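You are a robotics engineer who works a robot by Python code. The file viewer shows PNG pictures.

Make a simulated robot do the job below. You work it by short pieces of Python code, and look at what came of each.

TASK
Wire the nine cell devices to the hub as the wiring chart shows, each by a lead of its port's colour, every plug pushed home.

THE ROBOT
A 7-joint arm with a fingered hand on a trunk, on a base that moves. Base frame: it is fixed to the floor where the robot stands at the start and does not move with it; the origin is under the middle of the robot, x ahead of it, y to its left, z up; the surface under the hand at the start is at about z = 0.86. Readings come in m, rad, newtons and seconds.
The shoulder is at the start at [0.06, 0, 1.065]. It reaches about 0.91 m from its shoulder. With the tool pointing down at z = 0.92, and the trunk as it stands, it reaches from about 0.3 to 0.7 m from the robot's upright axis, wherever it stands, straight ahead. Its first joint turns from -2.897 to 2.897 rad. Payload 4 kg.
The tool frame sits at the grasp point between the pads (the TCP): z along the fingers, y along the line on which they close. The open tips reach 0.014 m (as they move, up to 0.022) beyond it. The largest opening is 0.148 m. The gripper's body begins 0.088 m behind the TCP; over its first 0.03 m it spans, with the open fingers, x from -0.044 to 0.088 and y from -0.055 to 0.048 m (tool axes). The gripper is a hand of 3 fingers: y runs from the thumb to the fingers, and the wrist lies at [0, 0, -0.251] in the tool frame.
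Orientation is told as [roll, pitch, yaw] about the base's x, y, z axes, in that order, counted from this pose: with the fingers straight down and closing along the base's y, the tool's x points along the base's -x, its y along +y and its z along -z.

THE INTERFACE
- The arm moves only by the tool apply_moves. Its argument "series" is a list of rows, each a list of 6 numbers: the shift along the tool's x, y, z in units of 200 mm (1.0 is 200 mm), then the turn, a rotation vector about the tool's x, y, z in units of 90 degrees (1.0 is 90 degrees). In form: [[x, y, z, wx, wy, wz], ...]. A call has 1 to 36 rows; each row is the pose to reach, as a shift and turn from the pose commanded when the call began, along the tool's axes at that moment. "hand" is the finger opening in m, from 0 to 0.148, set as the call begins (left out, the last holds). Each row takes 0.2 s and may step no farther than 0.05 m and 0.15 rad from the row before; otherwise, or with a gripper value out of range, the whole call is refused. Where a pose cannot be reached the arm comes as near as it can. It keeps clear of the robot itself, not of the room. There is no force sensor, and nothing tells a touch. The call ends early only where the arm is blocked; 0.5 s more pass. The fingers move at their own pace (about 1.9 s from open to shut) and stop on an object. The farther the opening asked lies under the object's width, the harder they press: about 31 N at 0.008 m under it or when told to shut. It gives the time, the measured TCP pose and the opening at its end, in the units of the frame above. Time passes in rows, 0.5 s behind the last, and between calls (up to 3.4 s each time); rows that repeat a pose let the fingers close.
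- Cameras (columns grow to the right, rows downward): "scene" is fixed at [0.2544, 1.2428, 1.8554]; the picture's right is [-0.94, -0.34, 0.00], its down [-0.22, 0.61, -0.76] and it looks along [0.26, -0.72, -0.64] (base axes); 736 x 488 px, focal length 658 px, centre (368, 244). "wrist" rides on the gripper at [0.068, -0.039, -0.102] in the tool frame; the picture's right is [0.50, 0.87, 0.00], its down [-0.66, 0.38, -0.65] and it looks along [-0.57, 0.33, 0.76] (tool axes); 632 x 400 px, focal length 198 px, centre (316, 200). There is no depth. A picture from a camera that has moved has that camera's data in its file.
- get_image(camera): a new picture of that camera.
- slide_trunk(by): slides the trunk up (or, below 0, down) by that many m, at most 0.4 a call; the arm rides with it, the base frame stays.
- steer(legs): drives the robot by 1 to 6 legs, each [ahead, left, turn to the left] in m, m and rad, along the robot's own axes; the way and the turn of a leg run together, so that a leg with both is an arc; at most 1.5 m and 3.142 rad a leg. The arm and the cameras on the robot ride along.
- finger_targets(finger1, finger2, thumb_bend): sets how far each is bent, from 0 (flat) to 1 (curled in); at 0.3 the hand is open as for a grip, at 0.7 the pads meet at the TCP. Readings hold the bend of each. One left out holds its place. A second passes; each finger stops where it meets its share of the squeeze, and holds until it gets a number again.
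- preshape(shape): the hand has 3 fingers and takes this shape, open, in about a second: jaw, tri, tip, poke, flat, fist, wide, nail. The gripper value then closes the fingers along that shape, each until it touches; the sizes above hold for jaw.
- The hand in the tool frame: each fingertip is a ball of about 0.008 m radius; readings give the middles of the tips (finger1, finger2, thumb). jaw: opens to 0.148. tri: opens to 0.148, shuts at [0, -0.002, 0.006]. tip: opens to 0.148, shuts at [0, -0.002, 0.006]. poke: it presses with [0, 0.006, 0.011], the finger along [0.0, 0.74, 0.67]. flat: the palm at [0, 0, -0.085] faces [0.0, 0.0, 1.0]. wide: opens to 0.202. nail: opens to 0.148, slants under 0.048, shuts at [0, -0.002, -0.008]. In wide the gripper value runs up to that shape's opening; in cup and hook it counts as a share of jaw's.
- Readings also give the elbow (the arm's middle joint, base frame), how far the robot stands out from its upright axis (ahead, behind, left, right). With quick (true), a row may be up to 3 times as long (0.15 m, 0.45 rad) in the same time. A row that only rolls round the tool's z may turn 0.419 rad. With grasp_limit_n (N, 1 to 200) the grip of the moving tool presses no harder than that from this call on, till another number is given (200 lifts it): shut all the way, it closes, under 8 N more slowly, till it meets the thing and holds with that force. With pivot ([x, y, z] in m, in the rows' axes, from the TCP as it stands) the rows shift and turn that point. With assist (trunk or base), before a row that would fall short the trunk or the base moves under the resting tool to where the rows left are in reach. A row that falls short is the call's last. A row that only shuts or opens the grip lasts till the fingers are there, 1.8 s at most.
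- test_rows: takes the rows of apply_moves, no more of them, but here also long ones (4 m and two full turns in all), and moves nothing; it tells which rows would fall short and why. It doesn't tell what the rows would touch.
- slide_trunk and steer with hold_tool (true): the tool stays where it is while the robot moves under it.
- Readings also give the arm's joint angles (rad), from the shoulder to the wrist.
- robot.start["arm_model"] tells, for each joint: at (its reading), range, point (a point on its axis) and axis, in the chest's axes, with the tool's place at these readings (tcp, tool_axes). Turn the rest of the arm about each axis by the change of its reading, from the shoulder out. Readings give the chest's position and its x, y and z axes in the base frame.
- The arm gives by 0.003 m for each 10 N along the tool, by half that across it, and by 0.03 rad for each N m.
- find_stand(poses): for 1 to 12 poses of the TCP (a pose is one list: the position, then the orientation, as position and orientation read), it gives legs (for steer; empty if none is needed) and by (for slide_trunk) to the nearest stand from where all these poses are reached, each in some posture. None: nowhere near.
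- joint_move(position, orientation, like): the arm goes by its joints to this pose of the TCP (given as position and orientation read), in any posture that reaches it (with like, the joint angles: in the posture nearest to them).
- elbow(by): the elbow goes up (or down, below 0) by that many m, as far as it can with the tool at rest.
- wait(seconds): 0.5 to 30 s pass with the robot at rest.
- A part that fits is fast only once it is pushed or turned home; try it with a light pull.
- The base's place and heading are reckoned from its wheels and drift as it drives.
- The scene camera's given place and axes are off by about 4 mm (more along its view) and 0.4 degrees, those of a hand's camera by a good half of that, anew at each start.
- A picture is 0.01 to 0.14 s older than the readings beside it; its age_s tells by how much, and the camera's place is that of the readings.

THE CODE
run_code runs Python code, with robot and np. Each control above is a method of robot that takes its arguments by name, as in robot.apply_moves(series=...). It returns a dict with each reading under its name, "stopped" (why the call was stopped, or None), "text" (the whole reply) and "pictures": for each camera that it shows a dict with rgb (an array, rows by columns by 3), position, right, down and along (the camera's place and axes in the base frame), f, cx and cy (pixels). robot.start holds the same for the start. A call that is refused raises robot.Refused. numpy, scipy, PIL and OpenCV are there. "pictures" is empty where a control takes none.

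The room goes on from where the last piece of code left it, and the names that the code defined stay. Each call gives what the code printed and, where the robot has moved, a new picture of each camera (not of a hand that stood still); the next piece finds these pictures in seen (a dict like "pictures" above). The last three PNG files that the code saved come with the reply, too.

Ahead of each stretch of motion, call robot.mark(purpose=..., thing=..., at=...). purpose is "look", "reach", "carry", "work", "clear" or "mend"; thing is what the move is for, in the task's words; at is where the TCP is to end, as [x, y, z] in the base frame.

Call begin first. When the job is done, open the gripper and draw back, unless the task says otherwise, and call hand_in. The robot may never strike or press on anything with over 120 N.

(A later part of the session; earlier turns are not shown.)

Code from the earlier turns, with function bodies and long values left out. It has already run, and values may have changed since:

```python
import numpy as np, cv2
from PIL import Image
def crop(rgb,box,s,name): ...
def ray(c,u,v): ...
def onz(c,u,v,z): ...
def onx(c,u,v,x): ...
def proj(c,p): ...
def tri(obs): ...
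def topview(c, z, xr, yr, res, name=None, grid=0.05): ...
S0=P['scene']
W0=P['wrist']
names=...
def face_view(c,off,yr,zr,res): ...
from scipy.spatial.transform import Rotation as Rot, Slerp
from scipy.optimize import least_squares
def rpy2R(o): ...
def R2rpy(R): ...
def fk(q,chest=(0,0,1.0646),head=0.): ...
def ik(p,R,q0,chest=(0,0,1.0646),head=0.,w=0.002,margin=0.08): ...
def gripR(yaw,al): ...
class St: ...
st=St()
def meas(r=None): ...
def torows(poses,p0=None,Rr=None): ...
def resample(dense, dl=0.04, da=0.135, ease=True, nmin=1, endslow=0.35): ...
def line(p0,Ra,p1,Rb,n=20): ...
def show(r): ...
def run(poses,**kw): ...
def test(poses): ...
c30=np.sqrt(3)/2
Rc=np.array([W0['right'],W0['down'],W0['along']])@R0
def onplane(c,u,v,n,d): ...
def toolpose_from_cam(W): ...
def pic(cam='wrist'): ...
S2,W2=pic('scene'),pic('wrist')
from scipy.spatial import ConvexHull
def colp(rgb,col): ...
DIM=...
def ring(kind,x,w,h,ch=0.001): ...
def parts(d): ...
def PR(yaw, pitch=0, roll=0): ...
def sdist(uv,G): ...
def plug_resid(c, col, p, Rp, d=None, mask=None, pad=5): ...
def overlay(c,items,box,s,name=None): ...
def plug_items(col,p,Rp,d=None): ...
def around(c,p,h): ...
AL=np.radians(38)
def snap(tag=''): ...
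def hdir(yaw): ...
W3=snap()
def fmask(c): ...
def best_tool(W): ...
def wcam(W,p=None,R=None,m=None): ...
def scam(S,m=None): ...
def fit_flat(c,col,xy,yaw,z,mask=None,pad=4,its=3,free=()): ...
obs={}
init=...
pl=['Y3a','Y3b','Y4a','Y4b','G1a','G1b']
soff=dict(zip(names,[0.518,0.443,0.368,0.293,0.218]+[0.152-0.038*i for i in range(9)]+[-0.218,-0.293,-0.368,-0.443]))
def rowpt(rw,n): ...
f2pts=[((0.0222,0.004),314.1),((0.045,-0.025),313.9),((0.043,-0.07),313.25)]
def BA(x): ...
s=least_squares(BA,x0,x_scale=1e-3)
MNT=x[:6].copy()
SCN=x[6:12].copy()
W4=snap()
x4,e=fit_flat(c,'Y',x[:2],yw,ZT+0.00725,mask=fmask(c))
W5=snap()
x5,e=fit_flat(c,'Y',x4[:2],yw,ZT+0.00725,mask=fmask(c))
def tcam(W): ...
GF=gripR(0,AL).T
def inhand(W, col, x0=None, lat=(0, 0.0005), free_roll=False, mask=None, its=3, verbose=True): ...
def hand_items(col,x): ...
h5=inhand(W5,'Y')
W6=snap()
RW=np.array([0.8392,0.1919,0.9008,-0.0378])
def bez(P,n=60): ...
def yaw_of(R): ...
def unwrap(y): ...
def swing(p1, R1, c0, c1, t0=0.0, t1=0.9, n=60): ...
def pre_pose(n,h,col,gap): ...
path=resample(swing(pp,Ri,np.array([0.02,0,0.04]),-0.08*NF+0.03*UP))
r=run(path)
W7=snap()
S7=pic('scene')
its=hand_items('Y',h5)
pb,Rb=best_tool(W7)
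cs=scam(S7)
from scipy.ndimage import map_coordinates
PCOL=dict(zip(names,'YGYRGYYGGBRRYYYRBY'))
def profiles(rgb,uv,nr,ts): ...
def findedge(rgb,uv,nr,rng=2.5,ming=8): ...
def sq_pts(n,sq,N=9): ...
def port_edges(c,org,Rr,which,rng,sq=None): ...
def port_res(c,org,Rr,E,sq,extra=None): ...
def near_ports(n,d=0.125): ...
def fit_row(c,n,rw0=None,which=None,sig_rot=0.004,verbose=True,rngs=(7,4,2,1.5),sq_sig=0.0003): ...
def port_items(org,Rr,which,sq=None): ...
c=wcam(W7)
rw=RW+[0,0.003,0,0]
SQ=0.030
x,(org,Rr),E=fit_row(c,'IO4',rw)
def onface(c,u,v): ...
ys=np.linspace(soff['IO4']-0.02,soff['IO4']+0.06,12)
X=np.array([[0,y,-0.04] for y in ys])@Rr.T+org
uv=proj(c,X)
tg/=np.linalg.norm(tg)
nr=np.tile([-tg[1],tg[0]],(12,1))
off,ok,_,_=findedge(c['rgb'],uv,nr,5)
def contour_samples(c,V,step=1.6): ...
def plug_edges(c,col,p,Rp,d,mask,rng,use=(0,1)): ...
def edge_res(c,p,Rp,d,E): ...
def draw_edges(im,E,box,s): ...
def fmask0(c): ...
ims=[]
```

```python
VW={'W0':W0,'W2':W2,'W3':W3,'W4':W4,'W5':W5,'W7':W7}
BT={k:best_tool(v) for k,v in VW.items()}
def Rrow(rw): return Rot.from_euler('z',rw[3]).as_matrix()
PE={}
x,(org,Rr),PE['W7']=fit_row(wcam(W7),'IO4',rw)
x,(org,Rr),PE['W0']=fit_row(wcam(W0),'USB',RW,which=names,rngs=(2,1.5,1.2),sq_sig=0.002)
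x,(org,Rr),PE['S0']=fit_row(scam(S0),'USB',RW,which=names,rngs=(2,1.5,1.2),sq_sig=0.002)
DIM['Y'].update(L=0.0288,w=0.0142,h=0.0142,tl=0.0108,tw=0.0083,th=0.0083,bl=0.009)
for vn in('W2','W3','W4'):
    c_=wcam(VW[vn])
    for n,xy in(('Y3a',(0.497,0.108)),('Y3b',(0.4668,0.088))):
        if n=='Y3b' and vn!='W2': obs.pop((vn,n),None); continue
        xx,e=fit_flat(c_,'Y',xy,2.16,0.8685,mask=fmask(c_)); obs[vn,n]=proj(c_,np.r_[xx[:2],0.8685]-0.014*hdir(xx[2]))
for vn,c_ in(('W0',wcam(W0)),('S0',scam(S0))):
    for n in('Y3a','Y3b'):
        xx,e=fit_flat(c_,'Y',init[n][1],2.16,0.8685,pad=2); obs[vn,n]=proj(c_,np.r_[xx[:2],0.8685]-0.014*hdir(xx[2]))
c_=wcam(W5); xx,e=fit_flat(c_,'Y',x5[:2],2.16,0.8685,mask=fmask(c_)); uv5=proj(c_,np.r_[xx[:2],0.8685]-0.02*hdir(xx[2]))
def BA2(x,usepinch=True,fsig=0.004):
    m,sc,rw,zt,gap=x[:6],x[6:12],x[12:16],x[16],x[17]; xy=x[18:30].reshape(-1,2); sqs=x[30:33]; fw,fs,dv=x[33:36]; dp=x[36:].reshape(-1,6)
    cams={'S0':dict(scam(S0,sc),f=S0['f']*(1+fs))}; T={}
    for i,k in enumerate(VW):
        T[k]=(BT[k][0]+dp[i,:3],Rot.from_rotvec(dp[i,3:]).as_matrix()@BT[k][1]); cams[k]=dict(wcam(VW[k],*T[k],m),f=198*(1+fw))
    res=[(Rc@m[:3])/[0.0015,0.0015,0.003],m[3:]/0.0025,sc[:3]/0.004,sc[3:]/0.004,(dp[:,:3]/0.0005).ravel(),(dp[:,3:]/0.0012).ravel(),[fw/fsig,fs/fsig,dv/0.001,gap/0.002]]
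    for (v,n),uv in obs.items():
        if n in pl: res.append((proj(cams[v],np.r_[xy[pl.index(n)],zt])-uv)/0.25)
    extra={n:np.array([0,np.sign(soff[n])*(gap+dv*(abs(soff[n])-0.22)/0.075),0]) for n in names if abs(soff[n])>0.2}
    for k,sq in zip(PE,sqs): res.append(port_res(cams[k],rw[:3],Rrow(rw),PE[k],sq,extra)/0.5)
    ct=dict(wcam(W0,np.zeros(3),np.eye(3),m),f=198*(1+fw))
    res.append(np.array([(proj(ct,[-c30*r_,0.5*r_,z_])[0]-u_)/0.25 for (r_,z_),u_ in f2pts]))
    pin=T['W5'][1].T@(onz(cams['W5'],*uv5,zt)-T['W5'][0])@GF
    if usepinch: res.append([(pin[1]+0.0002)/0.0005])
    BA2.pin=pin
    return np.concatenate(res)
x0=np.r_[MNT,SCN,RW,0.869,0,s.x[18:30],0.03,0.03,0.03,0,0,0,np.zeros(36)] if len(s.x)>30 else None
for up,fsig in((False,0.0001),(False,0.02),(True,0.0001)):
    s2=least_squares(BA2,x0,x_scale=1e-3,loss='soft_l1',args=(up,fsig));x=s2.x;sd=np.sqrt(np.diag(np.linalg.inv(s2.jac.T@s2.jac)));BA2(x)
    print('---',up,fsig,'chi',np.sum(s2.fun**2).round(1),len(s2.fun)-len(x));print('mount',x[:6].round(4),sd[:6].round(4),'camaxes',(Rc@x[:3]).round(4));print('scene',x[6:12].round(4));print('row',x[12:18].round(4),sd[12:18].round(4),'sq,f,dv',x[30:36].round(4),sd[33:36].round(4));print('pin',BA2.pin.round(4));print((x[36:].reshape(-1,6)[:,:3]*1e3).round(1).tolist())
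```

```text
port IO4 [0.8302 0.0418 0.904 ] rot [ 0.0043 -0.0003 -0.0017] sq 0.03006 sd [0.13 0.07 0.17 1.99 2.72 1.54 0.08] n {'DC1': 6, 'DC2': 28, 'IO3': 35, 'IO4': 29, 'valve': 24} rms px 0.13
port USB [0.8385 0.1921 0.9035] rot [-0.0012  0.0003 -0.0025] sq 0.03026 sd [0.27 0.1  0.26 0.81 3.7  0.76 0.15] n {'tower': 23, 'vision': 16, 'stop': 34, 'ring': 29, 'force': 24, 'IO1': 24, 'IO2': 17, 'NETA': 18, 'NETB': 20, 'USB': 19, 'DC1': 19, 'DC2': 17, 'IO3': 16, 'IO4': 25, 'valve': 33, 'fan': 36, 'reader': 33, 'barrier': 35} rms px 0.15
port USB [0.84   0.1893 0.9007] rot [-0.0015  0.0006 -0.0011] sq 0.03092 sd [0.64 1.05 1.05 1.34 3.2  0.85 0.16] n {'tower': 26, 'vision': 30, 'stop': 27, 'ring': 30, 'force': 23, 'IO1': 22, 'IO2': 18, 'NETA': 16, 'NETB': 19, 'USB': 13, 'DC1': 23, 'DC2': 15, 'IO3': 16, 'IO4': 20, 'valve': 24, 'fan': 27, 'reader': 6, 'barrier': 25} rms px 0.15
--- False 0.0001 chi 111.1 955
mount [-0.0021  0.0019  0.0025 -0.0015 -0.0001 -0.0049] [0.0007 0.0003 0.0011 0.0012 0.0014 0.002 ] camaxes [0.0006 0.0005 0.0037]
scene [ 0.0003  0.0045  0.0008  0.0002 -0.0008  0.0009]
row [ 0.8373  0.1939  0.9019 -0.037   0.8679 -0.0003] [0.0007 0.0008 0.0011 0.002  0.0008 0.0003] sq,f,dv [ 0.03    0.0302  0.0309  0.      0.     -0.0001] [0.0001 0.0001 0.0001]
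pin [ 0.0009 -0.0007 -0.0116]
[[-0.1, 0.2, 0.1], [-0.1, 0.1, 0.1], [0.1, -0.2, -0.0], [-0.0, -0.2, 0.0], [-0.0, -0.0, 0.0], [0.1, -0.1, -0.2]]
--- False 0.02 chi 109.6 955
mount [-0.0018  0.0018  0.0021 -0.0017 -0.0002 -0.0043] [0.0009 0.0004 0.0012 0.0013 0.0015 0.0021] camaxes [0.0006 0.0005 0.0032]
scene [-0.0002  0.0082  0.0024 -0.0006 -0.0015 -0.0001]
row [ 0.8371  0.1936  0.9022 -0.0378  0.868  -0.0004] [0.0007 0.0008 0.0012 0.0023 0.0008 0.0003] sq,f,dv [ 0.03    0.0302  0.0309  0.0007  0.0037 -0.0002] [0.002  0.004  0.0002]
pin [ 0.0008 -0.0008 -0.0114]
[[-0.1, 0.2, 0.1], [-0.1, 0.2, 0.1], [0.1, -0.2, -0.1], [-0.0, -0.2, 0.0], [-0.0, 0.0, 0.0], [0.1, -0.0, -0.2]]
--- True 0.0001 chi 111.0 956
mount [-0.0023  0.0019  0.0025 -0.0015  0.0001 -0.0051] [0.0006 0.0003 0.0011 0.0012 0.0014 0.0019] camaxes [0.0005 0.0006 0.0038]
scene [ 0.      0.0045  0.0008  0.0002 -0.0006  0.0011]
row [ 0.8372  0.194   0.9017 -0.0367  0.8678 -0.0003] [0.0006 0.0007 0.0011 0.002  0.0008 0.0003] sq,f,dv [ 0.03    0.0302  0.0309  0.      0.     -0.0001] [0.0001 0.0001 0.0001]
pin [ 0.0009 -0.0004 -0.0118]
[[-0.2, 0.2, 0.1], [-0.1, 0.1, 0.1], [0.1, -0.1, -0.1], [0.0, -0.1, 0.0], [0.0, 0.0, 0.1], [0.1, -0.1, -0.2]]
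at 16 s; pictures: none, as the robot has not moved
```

```python
MNT=x[:6].copy();SCN=x[6:12].copy();RW=x[12:16].copy();ZT=0.8608;NF=hdir(RW[3]);Ri=gripR(RW[3],AL)
for n in names:
    if abs(soff[n])>0.2: soff[n]+=np.sign(soff[n])*(-0.0003)
def avgpic(W,k=3):
    W['rgb']=np.mean([W['rgb']]+[pic('wrist')['rgb'] for _ in range(k)],0).round().astype(np.uint8); return W
def gcam(W):
    # the wrist camera in the grip frame (forward, left, up; origin TCP)
    return wcam(W,np.zeros(3),GF.T)
def inhand2(W,col,x0,lat=None,sig_lat=0.0003,prior=None,rngs=(3,2,1.3),use=(0,1),verbose=True,sig_ang=0.02):
    c=gcam(W); m=fmask0(c); x=np.array(x0,float); d=DIM[col]
    if lat is None: lat=-0.0003
    pa=np.array(x0[3:]) if prior is None else np.array(prior)
    un=lambda x:(x[:3],PR(*x[3:]),d)
    for rng in rngs:
        E=plug_edges(c,col,*un(x),m,rng,use)
        def F(x):
            mid=x[:3]-0.02*PR(*x[3:])[:,0]
            return np.r_[edge_res(c,*un(x),E)/0.45,(mid[1]-lat)/sig_lat,(x[3:5]-pa[:2])/sig_ang,(x[5]-pa[2])/(0.001 if d['kind']=='cyl' else 0.03)]
        s=least_squares(F,x,x_scale=[1e-3]*3+[.03]*3,loss='soft_l1');x=s.x
    sd=np.sqrt(np.diag(np.linalg.inv(s.jac.T@s.jac)))
    if verbose: print('in hand mm',(x[:3]*1e3).round(2),'ypr',x[3:].round(3),'sd',(sd[:3]*1e3).round(2),sd[3:].round(3),'n',len(E),'rms',edge_res(c,*un(x),E).std().round(2))
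    return x,E
def port_in_grip(W,n,**kw):
    pb,Rb=best_tool(W); c=wcam(W,pb,Rb); x,(org,Rr),E=fit_row(c,n,sq_sig=0.00005,**kw); G=Rb@GF
    return G.T@(x[:3]-pb),G.T@Rr,x,G.T@(org-pb)
def relrep(W,n,col,h,E=(),name='a.png',box=(250,95,370,215),s=9,**kw):
    pg,Rg_,x,og=port_in_grip(W,n,**kw); Rp=PR(*h[3:]); tip=h[:3]+Rp[:,0]*DIM[col]['tl']
    d=Rg_.T@(tip-pg); df=Rg_.T@(h[:3]-pg); a=Rot.from_matrix(Rg_.T@Rp).as_euler('ZYX')*[1,-1,1]
    print('tip vs hole mm (in,left,up)',(d*1e3).round(2),'body front',(df*1e3).round(2),'yaw,pitch,roll',a.round(3))
    if name:
        c=gcam(W); c['rgb']=(255*(c['rgb']/255.)**0.7).astype(np.uint8)
        im=overlay(c,plug_items(col,h[:3],Rp)+port_items(og,Rg_,[n]),box,s); Image.fromarray(draw_edges(im,E,box,s)).save(name)
    return d,a,x
hh=inhand(W5,'Y'); h5,E5=inhand2(W5,'Y',hh,prior=(0,0,0)); inhand2(W5,'Y',hh,prior=(0,0,0),sig_lat=0.01,sig_ang=0.2)
avgpic(W7)
h7,E7=inhand2(W7,'Y',h5); inhand2(W7,'Y',h5,sig_lat=0.01,sig_ang=0.2)
d,a,xp=relrep(W7,'IO4','Y',h7,E7)
```

```text
in hand mm [ 20.45  -1.85 -10.39] ypr [-0.029  0.012 -0.   ] sd [0.19 0.22 0.36] [0.013 0.019 0.001] rms 0.112
in hand mm [ 21.36  -0.38 -13.05] ypr [-0.006 -0.001 -0.   ] sd [0.23 0.26 0.44] [0.008 0.013 0.001] n 71 rms 0.31
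in hand mm [ 21.43  -0.24 -13.29] ypr [-0.005 -0.004 -0.   ] sd [0.41 0.44 0.74] [0.015 0.022 0.001] n 70 rms 0.27
in hand mm [ 21.24  -0.62 -12.86] ypr [-0.037  0.118 -0.   ] sd [0.29 0.35 0.6 ] [0.015 0.025 0.001] n 73 rms 0.27
in hand mm [ 22.14   0.02 -13.92] ypr [-0.085  0.189 -0.   ] sd [0.49 0.5  0.87] [0.019 0.028 0.001] n 71 rms 0.27
port IO4 [0.8314 0.0421 0.9021] rot [ 0.0005 -0.0006 -0.001 ] sq 0.03 sd [0.12 0.07 0.16 1.8  2.26 1.41 0.04] n {'DC1': 6, 'DC2': 28, 'IO3': 36, 'IO4': 30, 'valve': 24} rms px 0.13
tip vs hole mm (in,left,up) [-23.35  -1.34  -0.42] body front [-34.07  -0.92  -1.68] yaw,pitch,roll [-0.04   0.116  0.002]
at 16 s; pictures: a.png
```

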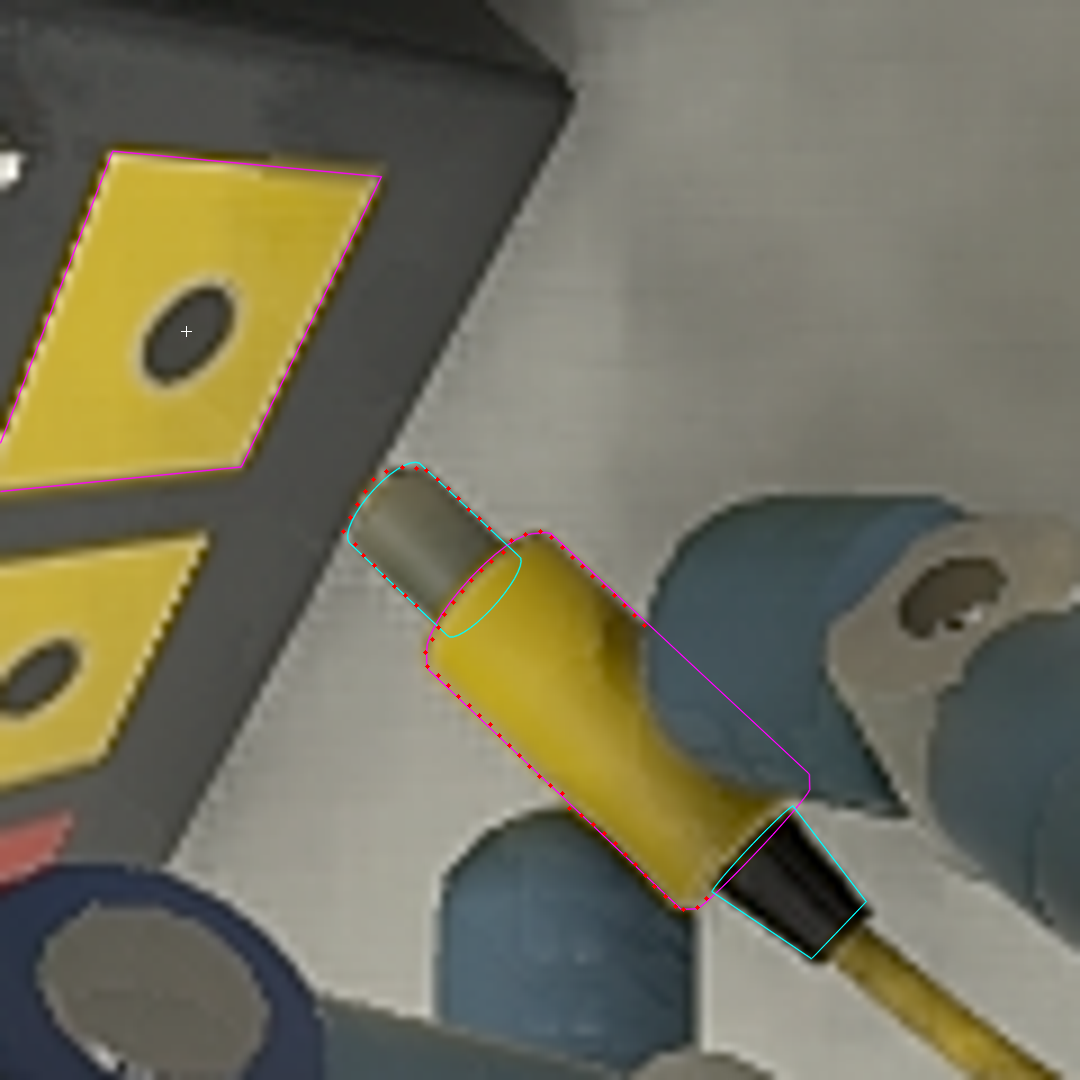

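```python
def strip(W,h,s=10):
    c=gcam(W);Rp=PR(*h[3:]);a=proj(c,h[:3]+0.016*Rp[:,0]);b=proj(c,h[:3]-0.047*Rp[:,0]);t=(b-a)/np.linalg.norm(b-a);n=np.array([-t[1],t[0]])
    U,V=np.meshgrid(np.arange(0,95,1/s),np.arange(-15,15,1/s));Q=a+U[...,None]*t+V[...,None]*n
    im=cv2.remap(W['rgb'],(Q[...,0]-.5).astype(np.float32),(Q[...,1]-.5).astype(np.float32),cv2.INTER_CUBIC)
    im=(255*(im/np.percentile(im,99))**0.7).clip(0,255).astype(np.uint8)
    for u in range(0,95,5): cv2.line(im,(u*s,0),(u*s,12),(255,0,255),1)
    cv2.line(im,(0,15*s),(95*s,15*s),(0,255,255),1)
    return im
Image.fromarray(np.vstack([strip(Wv,h5) for Wv in(W5,W6,W7)])).save('a.png')
S7['rgb']=np.mean([pic('scene')['rgb'] for _ in range(6)],0).round().astype(np.uint8)
def scene_overlay(S,W,n,col,hs,half=22,s=24,name='b.png'):
    cs=scam(S); xs,(og,Rs),E=fit_row(cs,n,which=near_ports(n,0.16),rngs=(2,1.5,1.2),sq_sig=0.002,sig_rot=0.002,verbose=False)
    pg,Rg_,x,_=port_in_grip(W,n,verbose=False); its=port_items(og,Rs,[n])
    for h,colr in hs:
        p=xs[:3]+Rs@Rg_.T@(h[:3]-pg); Rp=Rs@Rg_.T@PR(*h[3:]); its+=[(v,colr) for v,_ in plug_items(col,p,Rp)[:2]]
    return overlay(cs,its,around(cs,xs[:3]-0.02*NF,half),s,name)
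scene_overlay(S7,W7,'IO4','Y',[(h5,(0,255,255)),(h7,(255,0,0))]);
```

```text
at 16 s; pictures: a.png, b.png
```

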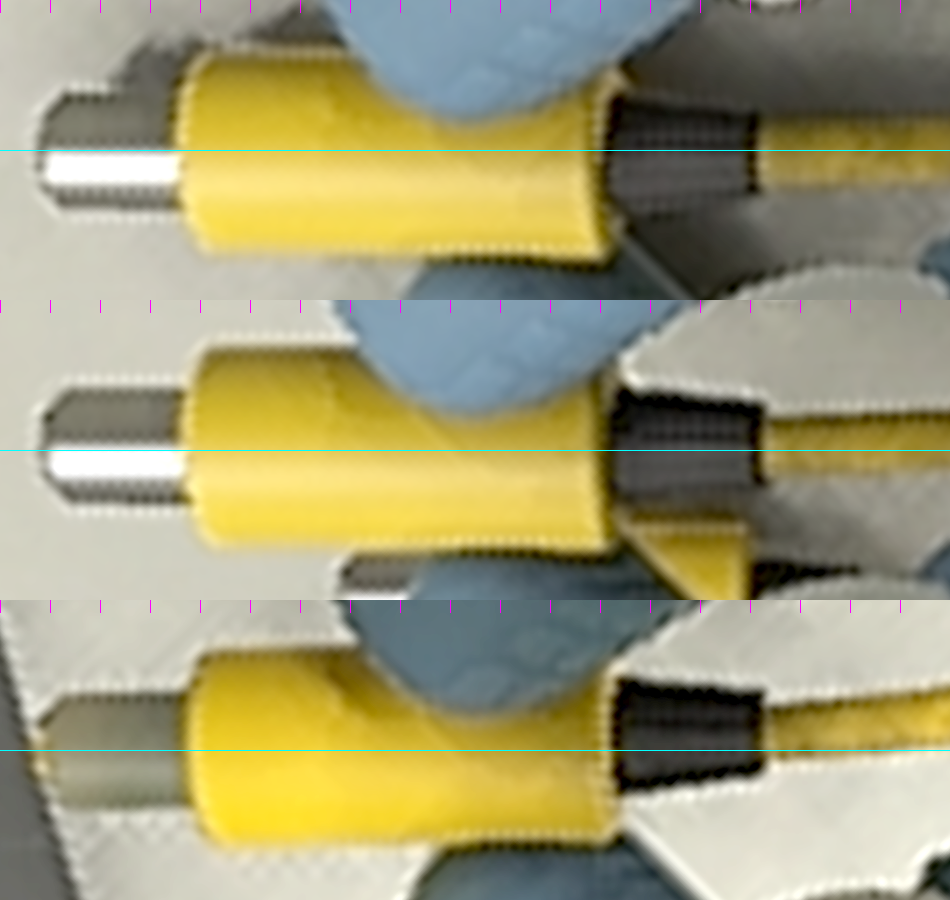

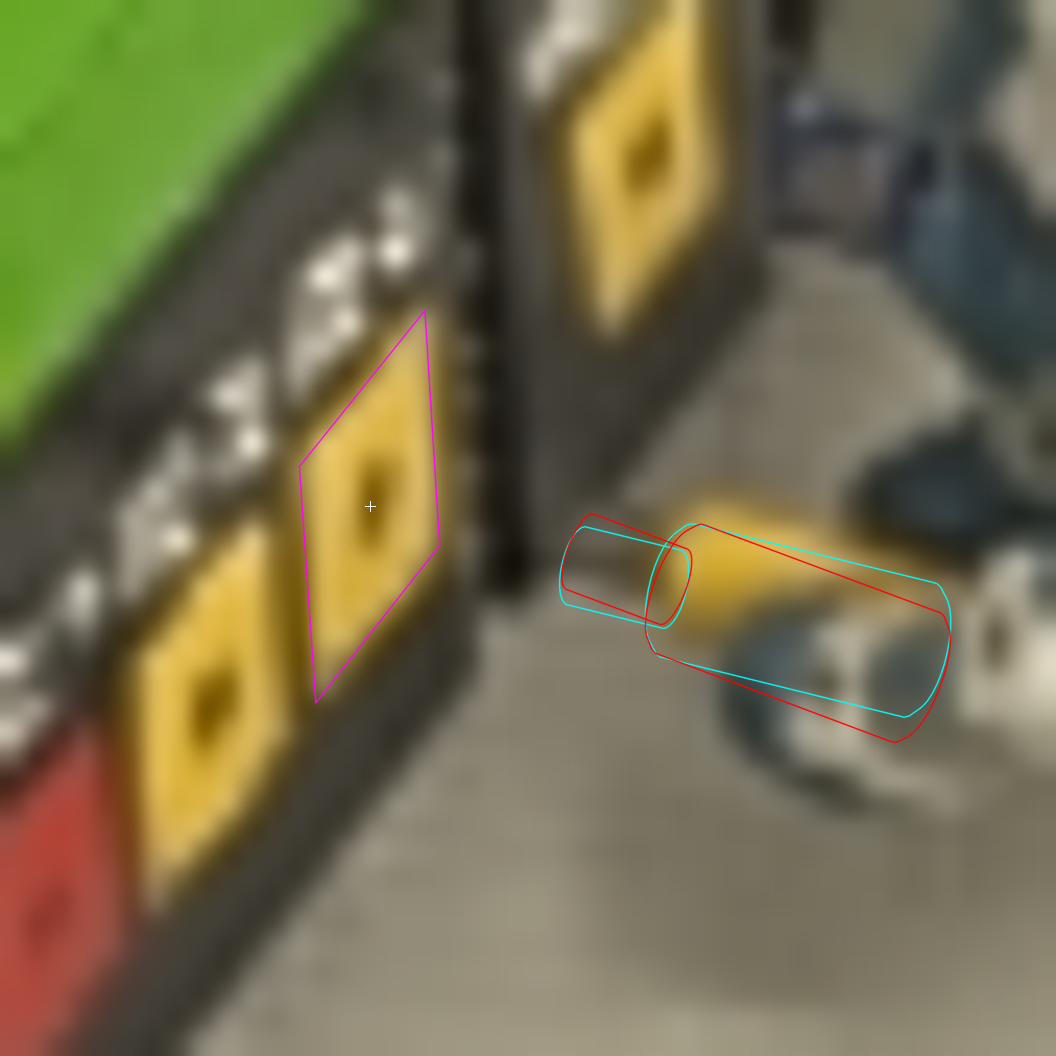

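```python
DIM['Y'].update(bl=0.0105)
def parts(d):
    k=d['kind'];c=0.0008
    body=np.vstack([ring(k,0,d['w']-2*c,d['h']-2*c),ring(k,-c,d['w'],d['h']),ring(k,-d['L']+c,d['w'],d['h']),ring(k,-d['L'],d['w']-2*c,d['h']-2*c)])
    tip=np.vstack([ring(k,0,d['tw'],d['th'],0.0004),ring(k,d['tl']-0.0008,d['tw'],d['th'],0.0004),ring(k,d['tl'],d['tw']-0.0012,d['th']-0.0012,0.0004)])
    b0,b1=d.get('b0',0.0078),d.get('b1',0.0052)
    boot=np.vstack([ring('cyl',-d['L'],b0,b0),ring('cyl',-d['L']-d['bl'],b1,b1)])
    cord=np.vstack([ring('cyl',-d['L']-d['bl']+0.001,0.007,0.007),ring('cyl',-d['L']-d['bl']-0.025,0.016,0.016)])
    return body,tip,boot,cord
def plug_edges(c,col,p,Rp,d,mask,rng,use=(0,1,2)):
    ps=parts(d); Vs=[v@Rp.T+p for v in ps]; out=[]; H,Wd=mask.shape
    for k in use:
        i0,i1,t,uv,nr=contour_samples(c,Vs[k])
        off,ok,cin,cout=findedge(c['rgb'],uv,nr,rng,ming=10)
        for j in range(3):
            if j!=k and not(k==0 and j==1 and (c['position']-p)@Rp[:,0]<0): ok&=sdist(proj(c,Vs[j]),uv)>1.0
        q=np.clip((uv-1.5*nr).astype(int),0,[Wd-1,H-1]); ok&=~mask[q[:,1],q[:,0]]
        if k==0: ok&=colp(cin,col)>0.5
        if k==1: ok&=colp(cin,col)<0.6
        if k==2: ok&=(cin.max(1)<0.6*cout.max(1))&(abs(ps[2][i0,0]-ps[2][i1,0])>0.005)
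        for i in np.where(ok)[0]: out.append((k,i0[i],i1[i],t[i,0],uv[i]+off[i]*nr[i],nr[i]))
    return out
def inhand3(W,col,x0,ref,sig,rngs=(3,2,1.3),use=(0,1,2),verbose=True,d=None):
    # ref: (lat,up at the pinch,yaw,pitch,roll)
    c=gcam(W); m=fmask0(c); x=np.array(x0,float); d=d or DIM[col]; un=lambda x:(x[:3],PR(*x[3:]),d)
    for rng in rngs:
        E=plug_edges(c,col,*un(x),m,rng,use); w=np.ones(len(E))
        for it in range(2):
            def F(x):
                mid=x[:3]-0.02*PR(*x[3:])[:,0]
                return np.r_[w*edge_res(c,*un(x),E)/0.9,(np.r_[mid[1:],x[3:]]-ref)/sig]
            s=least_squares(F,x,x_scale=[1e-3]*3+[.03]*3);x=s.x; w=1/np.sqrt(1+(edge_res(c,*un(x),E)/0.4)**2)
    sd=np.sqrt(np.diag(np.linalg.inv(s.jac.T@s.jac)))
    if verbose: print('in hand mm',(x[:3]*1e3).round(2),'ypr',x[3:].round(3),'sd',(sd[:3]*1e3).round(2),sd[3:].round(3),'n',len(E),'rms',edge_res(c,*un(x),E).std().round(2))
    return x,E
def refof(h): return np.r_[(h[:3]-0.02*PR(*h[3:])[:,0])[1:],h[3:]]
def on_table(W,col,x0=None):
    pb,Rb=best_tool(W); u=ZT+DIM[col]['h']/2-pb[2]; x0=inhand(W,col,[0.021,0,u,0,0,0],verbose=False) if x0 is None else x0
    print('height by kinematics',round(u*1e3,2))
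    return inhand3(W,col,x0,np.array([-0.0002,u,0,0,0]),np.array([0.0005,0.0005,0.1,0.01,0.001 if DIM[col]['kind']=='cyl' else 0.01]))
def SIG(col): return np.array([0.0005,0.0004,0.025,0.035,0.001 if DIM[col]['kind']=='cyl' else 0.03])
h5,E5=on_table(W5,'Y'); href=h5.copy()
h7,E7=inhand3(W7,'Y',h5,refof(href),SIG('Y'))
d,a,xp=relrep(W7,'IO4','Y',h7,E7,name=None)
def shift(dv,dl=0.008,**kw):
    # move by (in,left,up) along the row's axes
    return run(resample(line(st.p,st.R,st.p+Rrow(RW)@np.array(dv),st.R),dl=dl),**kw)
r=shift(np.array([-0.003,0,0])-d)
W8=avgpic(snap()); h8,E8=inhand3(W8,'Y',h7,refof(href),SIG('Y'))
d,a,xp=relrep(W8,'IO4','Y',h8,E8)
S8=pic('scene'); scene_overlay(S8,W8,'IO4','Y',[(h8,(0,255,255))]);
```

```text
height by kinematics -11.54
in hand mm [ 20.95  -0.99 -12.01] ypr [-0.015  0.001  0.   ] sd [0.26 0.28 0.44] [0.009 0.01  0.001] n 79 rms 0.29
in hand mm [ 20.5   -1.42 -11.51] ypr [-0.001  0.043  0.   ] sd [0.32 0.33 0.56] [0.013 0.023 0.001] n 91 rms 0.44
port IO4 [0.8314 0.0421 0.9021] rot [ 0.0005 -0.0006 -0.001 ] sq 0.03 sd [0.12 0.07 0.16 1.8  2.26 1.41 0.04] n {'DC1': 6, 'DC2': 28, 'IO3': 36, 'IO4': 30, 'valve': 24} rms px 0.13
tip vs hole mm (in,left,up) [-24.02  -1.77   0.12] body front [-34.81  -1.73  -0.33] yaw,pitch,roll [-0.004  0.042  0.002]
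t 17.0 rows 5 err mm [-0.3  0.  -0.1] rad [ 0.003 -0.002 -0.002] q [-0.485, 1.051, -0.782, 1.189, 1.038, 0.552, 2.663] 
vs cmd: cam [-0.3  0.8 -1. ] [ 0.0008  0.0002 -0.0028] read [-0.3  0.  -0.1] [ 0.0029 -0.0019 -0.002 ] fk [ 0.3  2.  -0.7] [ 0.0016  0.0017 -0.001 ]
in hand mm [ 20.08  -1.21 -11.79] ypr [0.01 0.03 0.  ] sd [0.3  0.38 0.63] [0.016 0.027 0.001] n 71 rms 0.35
port IO4 [0.8308 0.0415 0.9012] rot [ 0.0004  0.0012 -0.0006] sq 0.02995 sd [0.07 0.04 0.13 2.11 2.14 1.3  0.06] n {'DC1': 0, 'DC2': 0, 'IO3': 24, 'IO4': 31, 'valve': 31} rms px 0.13
tip vs hole mm (in,left,up) [-2.97  0.49 -0.83] body front [-13.77   0.41  -1.17] yaw,pitch,roll [0.007 0.031 0.001]
at 17 s; pictures: scene, wrist, a.png, b.png
```

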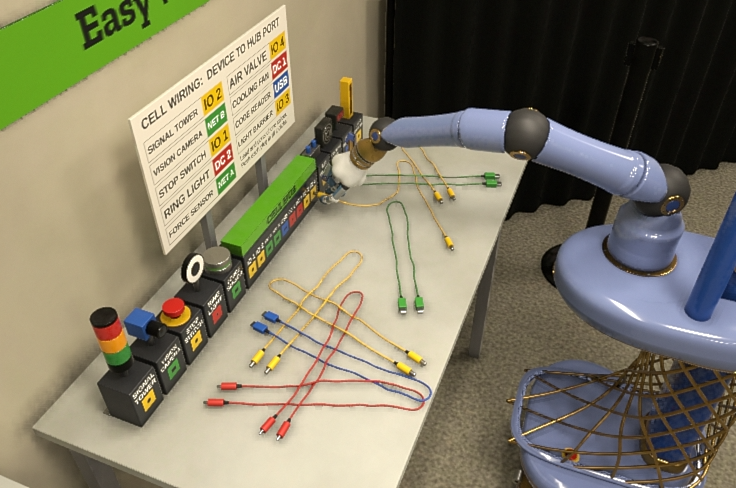

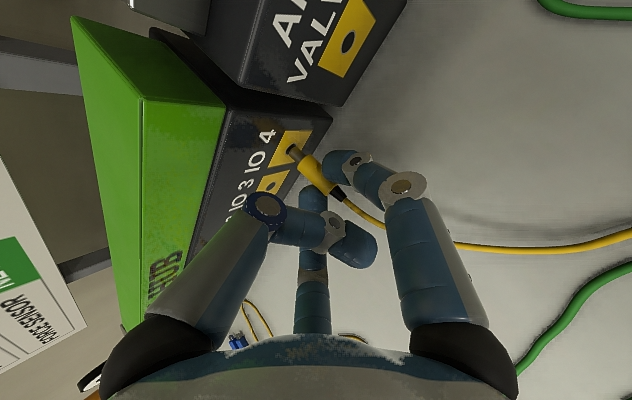

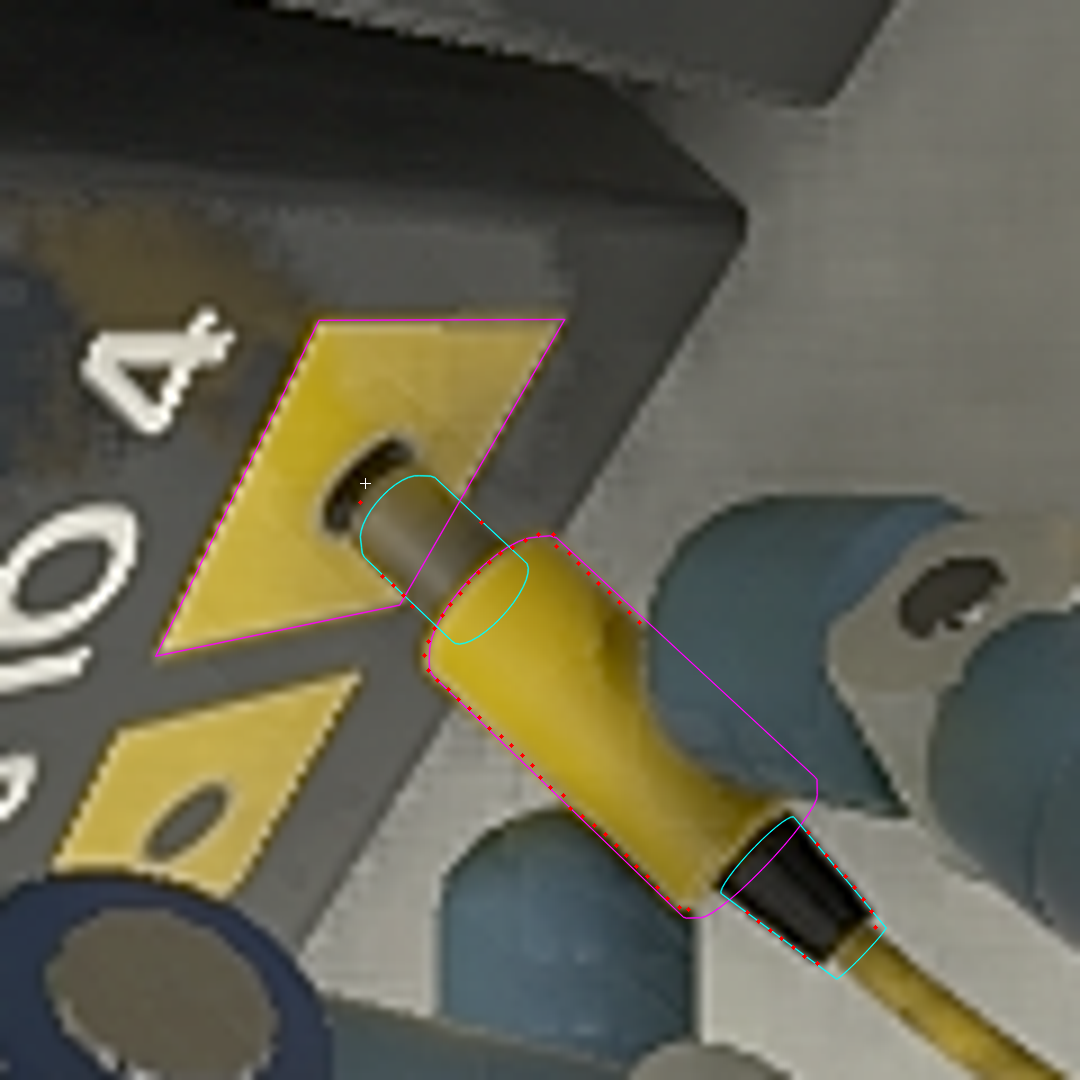

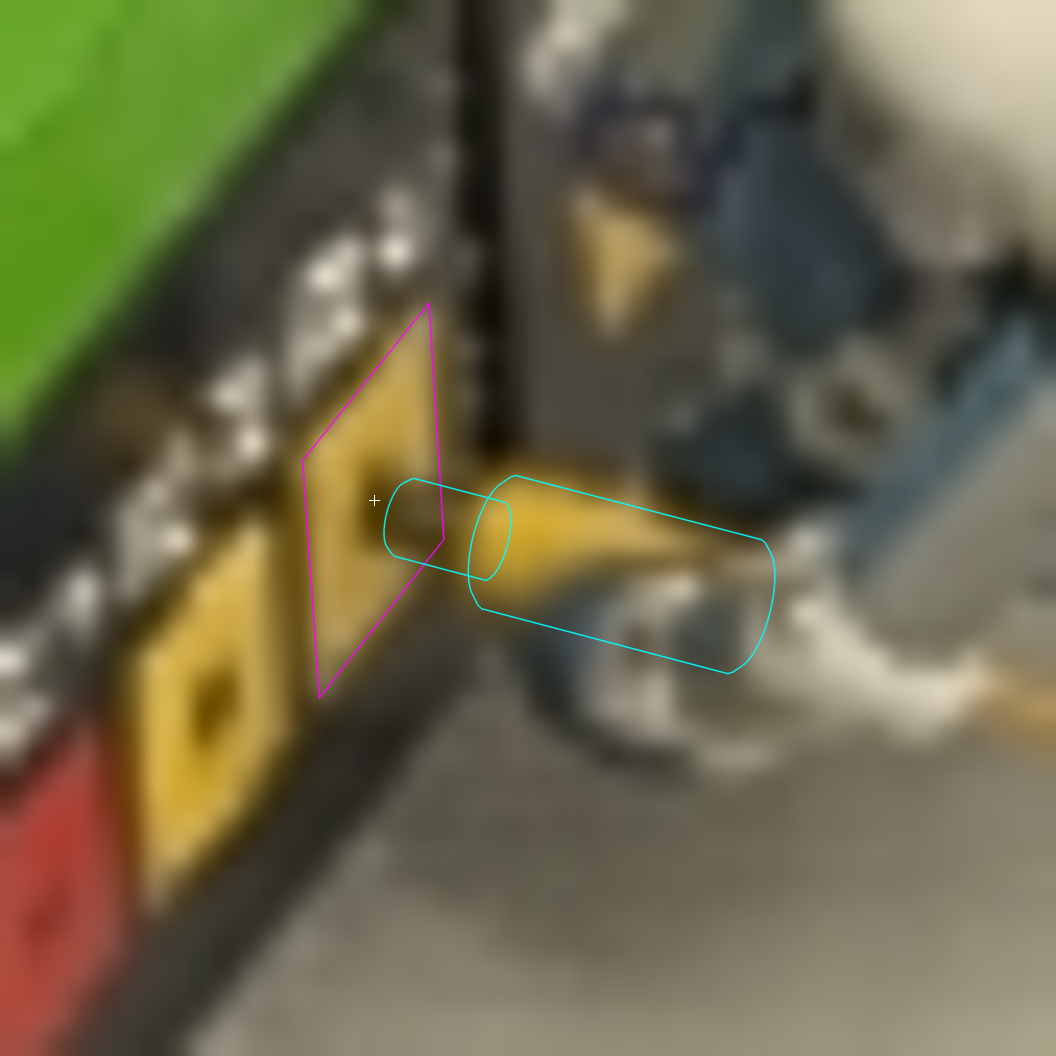

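```python
robot.mark(purpose='work',thing='yellow lead, first plug, into hub port IO 4',at=list(st.p+0.015*NF))
r=shift([0.007,-0.0003,0.0005],dl=0.003)
W9=avgpic(snap()); h9,E9=inhand3(W9,'Y',h8,refof(href),SIG('Y'),use=(0,2)); show(r)
d,a,xp=relrep(W9,'IO4','Y',h9,E9)
```

```text
t 18.2 rows 4 err mm [-1.9  1.  -0.4] rad [ 0.003  0.001 -0.002] q [-0.475, 1.066, -0.787, 1.157, 1.033, 0.567, 2.681] 
vs cmd: cam [-2.  -1.  -0.6] [ 0.0029  0.0013 -0.0023] read [-1.9  1.  -0.4] [ 0.003   0.0011 -0.002 ] fk [-2.   2.1 -0.8] [ 0.0039  0.0019 -0.0018]
in hand mm [ 18.63  -1.18 -11.57] ypr [0.035 0.051 0.   ] sd [0.28 0.39 0.64] [0.016 0.027 0.001] n 65 rms 0.38
{'t': 18.2, 'stopped': None, 'position': [0.8023, 0.0441, 0.9123], 'orientation': [-0.662, -0.003, 1.531], 'width': 0.0377, 'bend': [0.65, 0.66, 1.0], 'fingertips': [[0.0131, 0.0069, 0.0085], [-0.0111, 0.0065, 0.008], [0.0, 0.0293, -0.0384]], 'joint angles': [-0.475, 1.066, -0.787, 1.157, 1.033, 0.567, 2.681], 'chest position': [-0.0004, 0.0009, 1.0641], 'robot x, y, heading': [0.003, 0.0004, -0.002]}
port IO4 [0.8311 0.0424 0.9013] rot [ 0.0018  0.002  -0.0003] sq 0.02994 sd [0.06 0.04 0.14 2.26 2.11 1.28 0.06] n {'DC1': 0, 'DC2': 0, 'IO3': 21, 'IO4': 29, 'valve': 33} rms px 0.15
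tip vs hole mm (in,left,up) [ 0.48 -0.12 -0.2 ] body front [-10.3   -0.47  -0.76] yaw,pitch,roll [0.032 0.051 0.002]
at 18 s; pictures: scene, wrist, a.png
```

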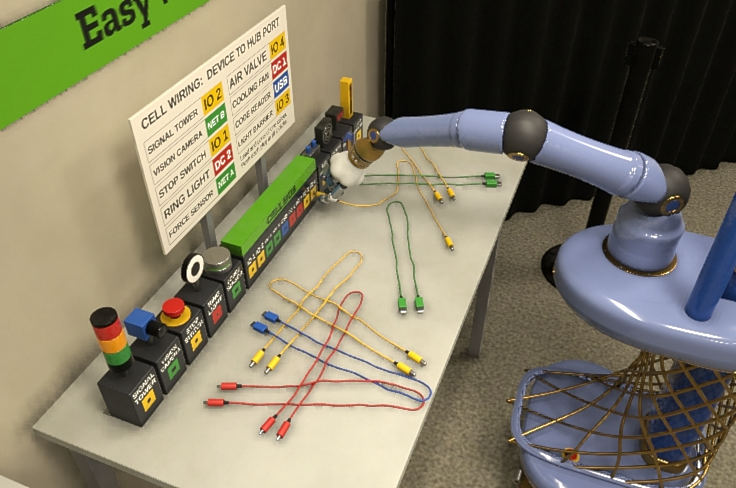

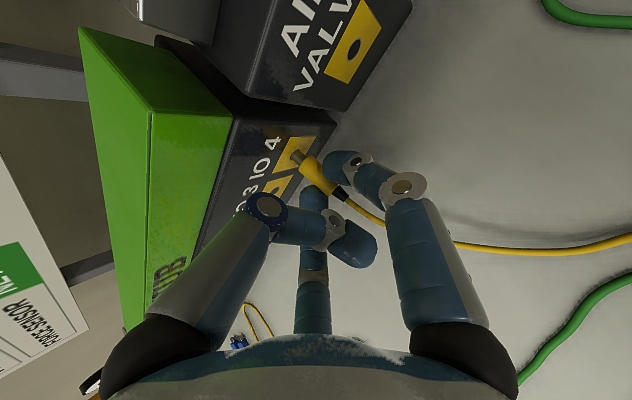

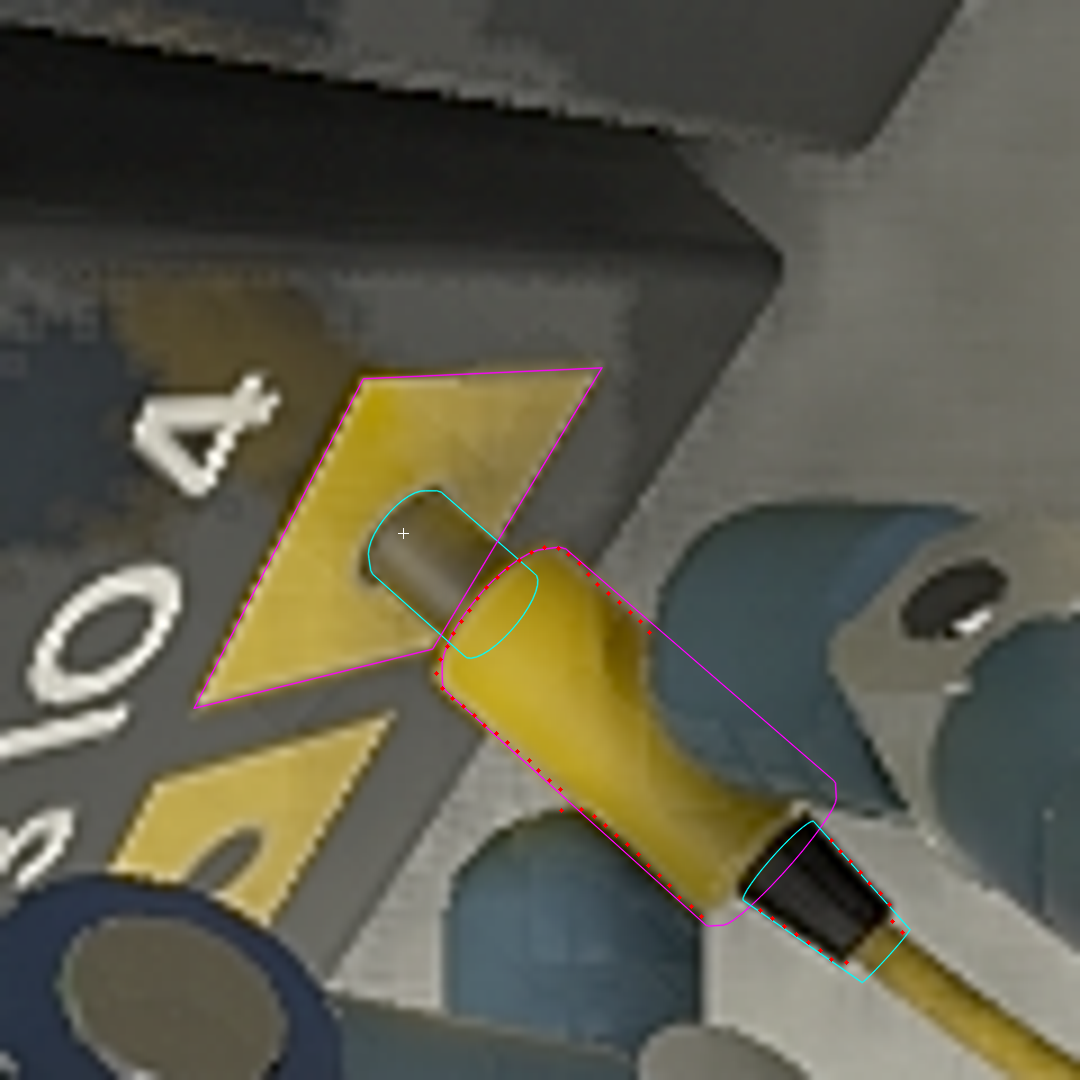

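```python
def zoom(W,box,s,g=0.6):
    x0,y0,x1,y1=box; a=W['rgb'][y0:y1,x0:x1].astype(float); a=(255*(a/np.percentile(a,99.5))**g).clip(0,255).astype(np.uint8)
    return np.array(Image.fromarray(a).resize(((x1-x0)*s,(y1-y0)*s),Image.BICUBIC))
def face_rect(W,n,half=0.018,res=0.00005,**kw):
    pg,Rg_,x,og=port_in_grip(W,n,verbose=False,**kw); c=gcam(W)
    Y,Z=np.meshgrid(np.arange(half,-half,-res),np.arange(half,-half,-res))
    uv=proj(c,pg+Y[...,None]*Rg_[:,1]+Z[...,None]*Rg_[:,2]).astype(np.float32)
    a=cv2.remap(W['rgb'],uv[...,0]-.5,uv[...,1]-.5,cv2.INTER_CUBIC).astype(float); im=(255*(a/np.percentile(a,99.5))**0.7).clip(0,255).astype(np.uint8)
    m=int(half/res)
    for k in range(-6,7):
        cv2.drawMarker(im,(m+int(k*0.001/res),m),(255,0,255),cv2.MARKER_CROSS,5,1);cv2.drawMarker(im,(m,m+int(k*0.001/res)),(255,0,255),cv2.MARKER_CROSS,5,1)
    return im
Image.fromarray(np.hstack([face_rect(Wv,'IO4',0.011) for Wv in(W7,W8,W9)])).save('a.png')
Image.fromarray(np.hstack([zoom(Wv,(280,135,320,180),16) for Wv in(W8,W9)])).save('b.png')
S9=pic('scene');S9['rgb']=np.mean([pic('scene')['rgb'] for _ in range(6)],0).round().astype(np.uint8); scene_overlay(S9,W9,'IO4','Y',[(h9,(0,255,255))],name='c.png');
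```

```text
at 18 s; pictures: a.png, b.png, c.png
```

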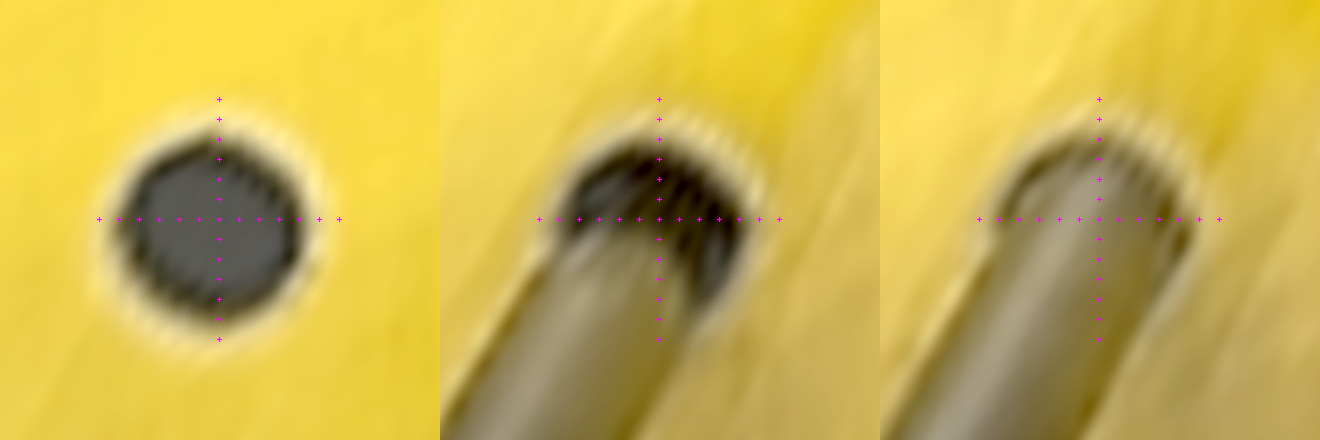

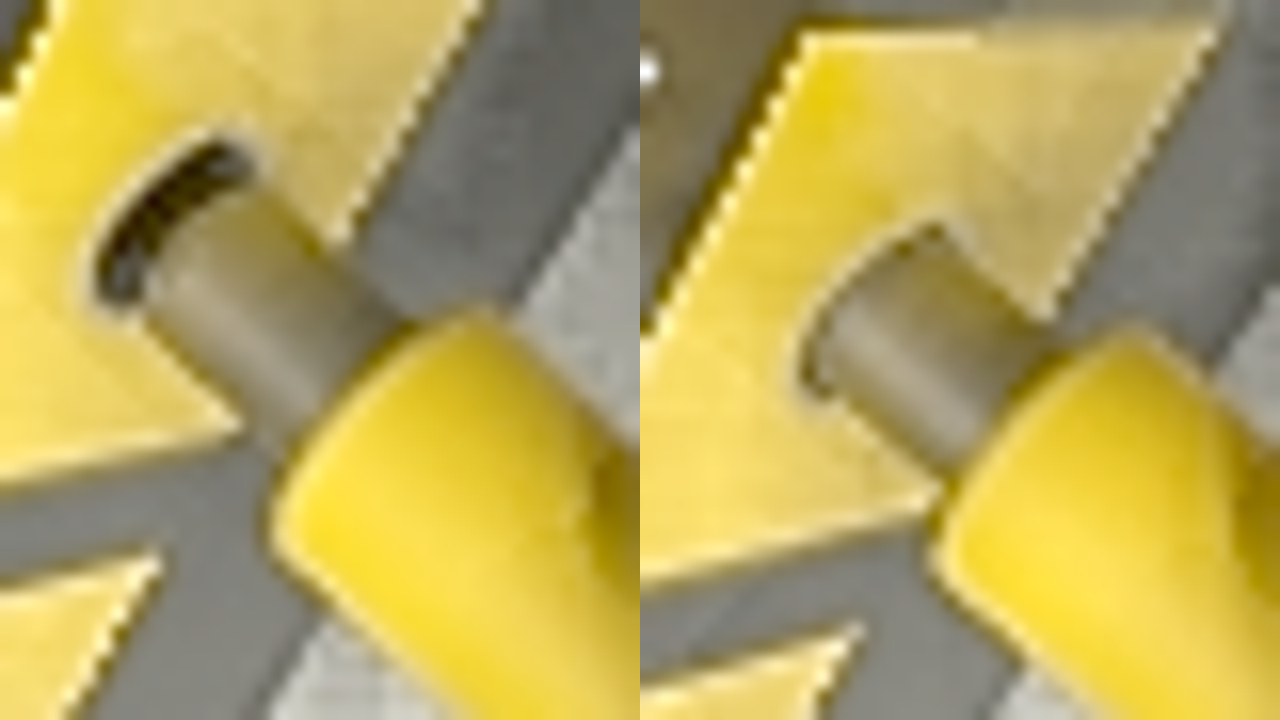

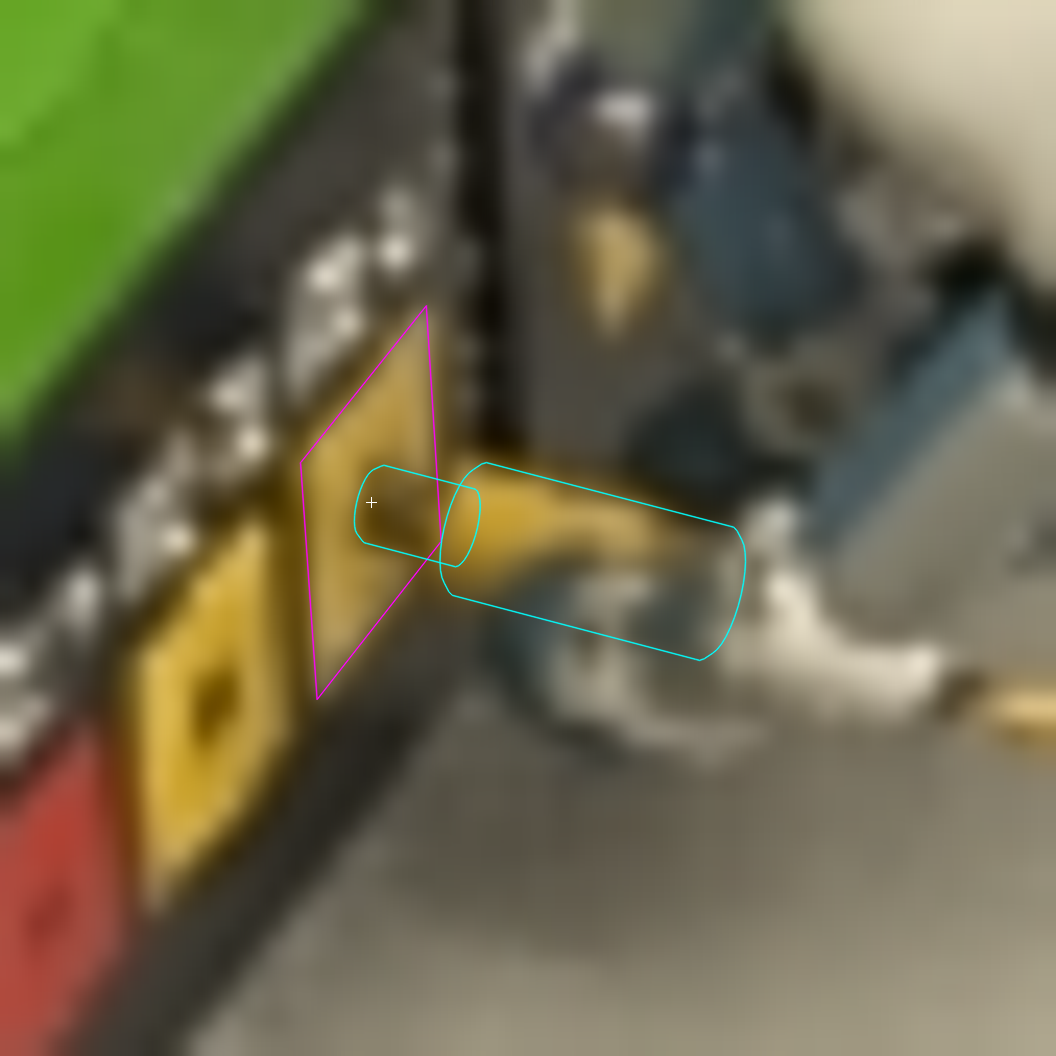

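```python
r=shift([0.005,0,0],dl=0.003)
W10=avgpic(snap()); h10,E10=inhand3(W10,'Y',h9,refof(href),SIG('Y'),use=(0,2)); show(r)
d,a,xp=relrep(W10,'IO4','Y',h10,E10)
```

```text
t 19.5 rows 4 err mm [-1.6  0.9  0.8] rad [ 0.004 -0.001 -0.002] q [-0.464, 1.086, -0.796, 1.115, 1.026, 0.585, 2.704] 
vs cmd: cam [-0.1 -0.6 -0.2] [ 0.0016 -0.0001 -0.004 ] read [-1.6  0.9  0.8] [ 0.004  -0.0009 -0.002 ] fk [-0.7  2.1  0.1] [ 0.0032  0.0007 -0.0015]
in hand mm [ 18.44  -1.56 -12.48] ypr [-0.028 -0.017  0.   ] sd [0.48 0.49 0.69] [0.022 0.032 0.001] n 9 rms 0.66
{'t': 19.5, 'stopped': None, 'position': [0.8076, 0.0438, 0.9135], 'orientation': [-0.664, -0.004, 1.531], 'width': 0.0374, 'bend': [0.66, 0.68, 1.0], 'fingertips': [[0.012, 0.0068, 0.0078], [-0.0088, 0.0048, 0.0081], [0.0, 0.0293, -0.0384]], 'joint angles': [-0.464, 1.086, -0.796, 1.115, 1.026, 0.585, 2.704], 'chest position': [-0.0005, 0.001, 1.0641], 'robot x, y, heading': [0.003, 0.0004, -0.002]}
port IO4 [0.831  0.0423 0.9014] rot [ 0.0007  0.0006 -0.0011] sq 0.02989 sd [0.06 0.03 0.15 2.4  2.   1.28 0.07] n {'DC1': 0, 'DC2': 0, 'IO3': 20, 'IO4': 28, 'valve': 36} rms px 0.15
tip vs hole mm (in,left,up) [ 6.2  -1.04 -0.9 ] body front [-4.59 -0.71 -0.73] yaw,pitch,roll [-0.03  -0.016  0.002]
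at 20 s; pictures: scene, wrist, a.png
```

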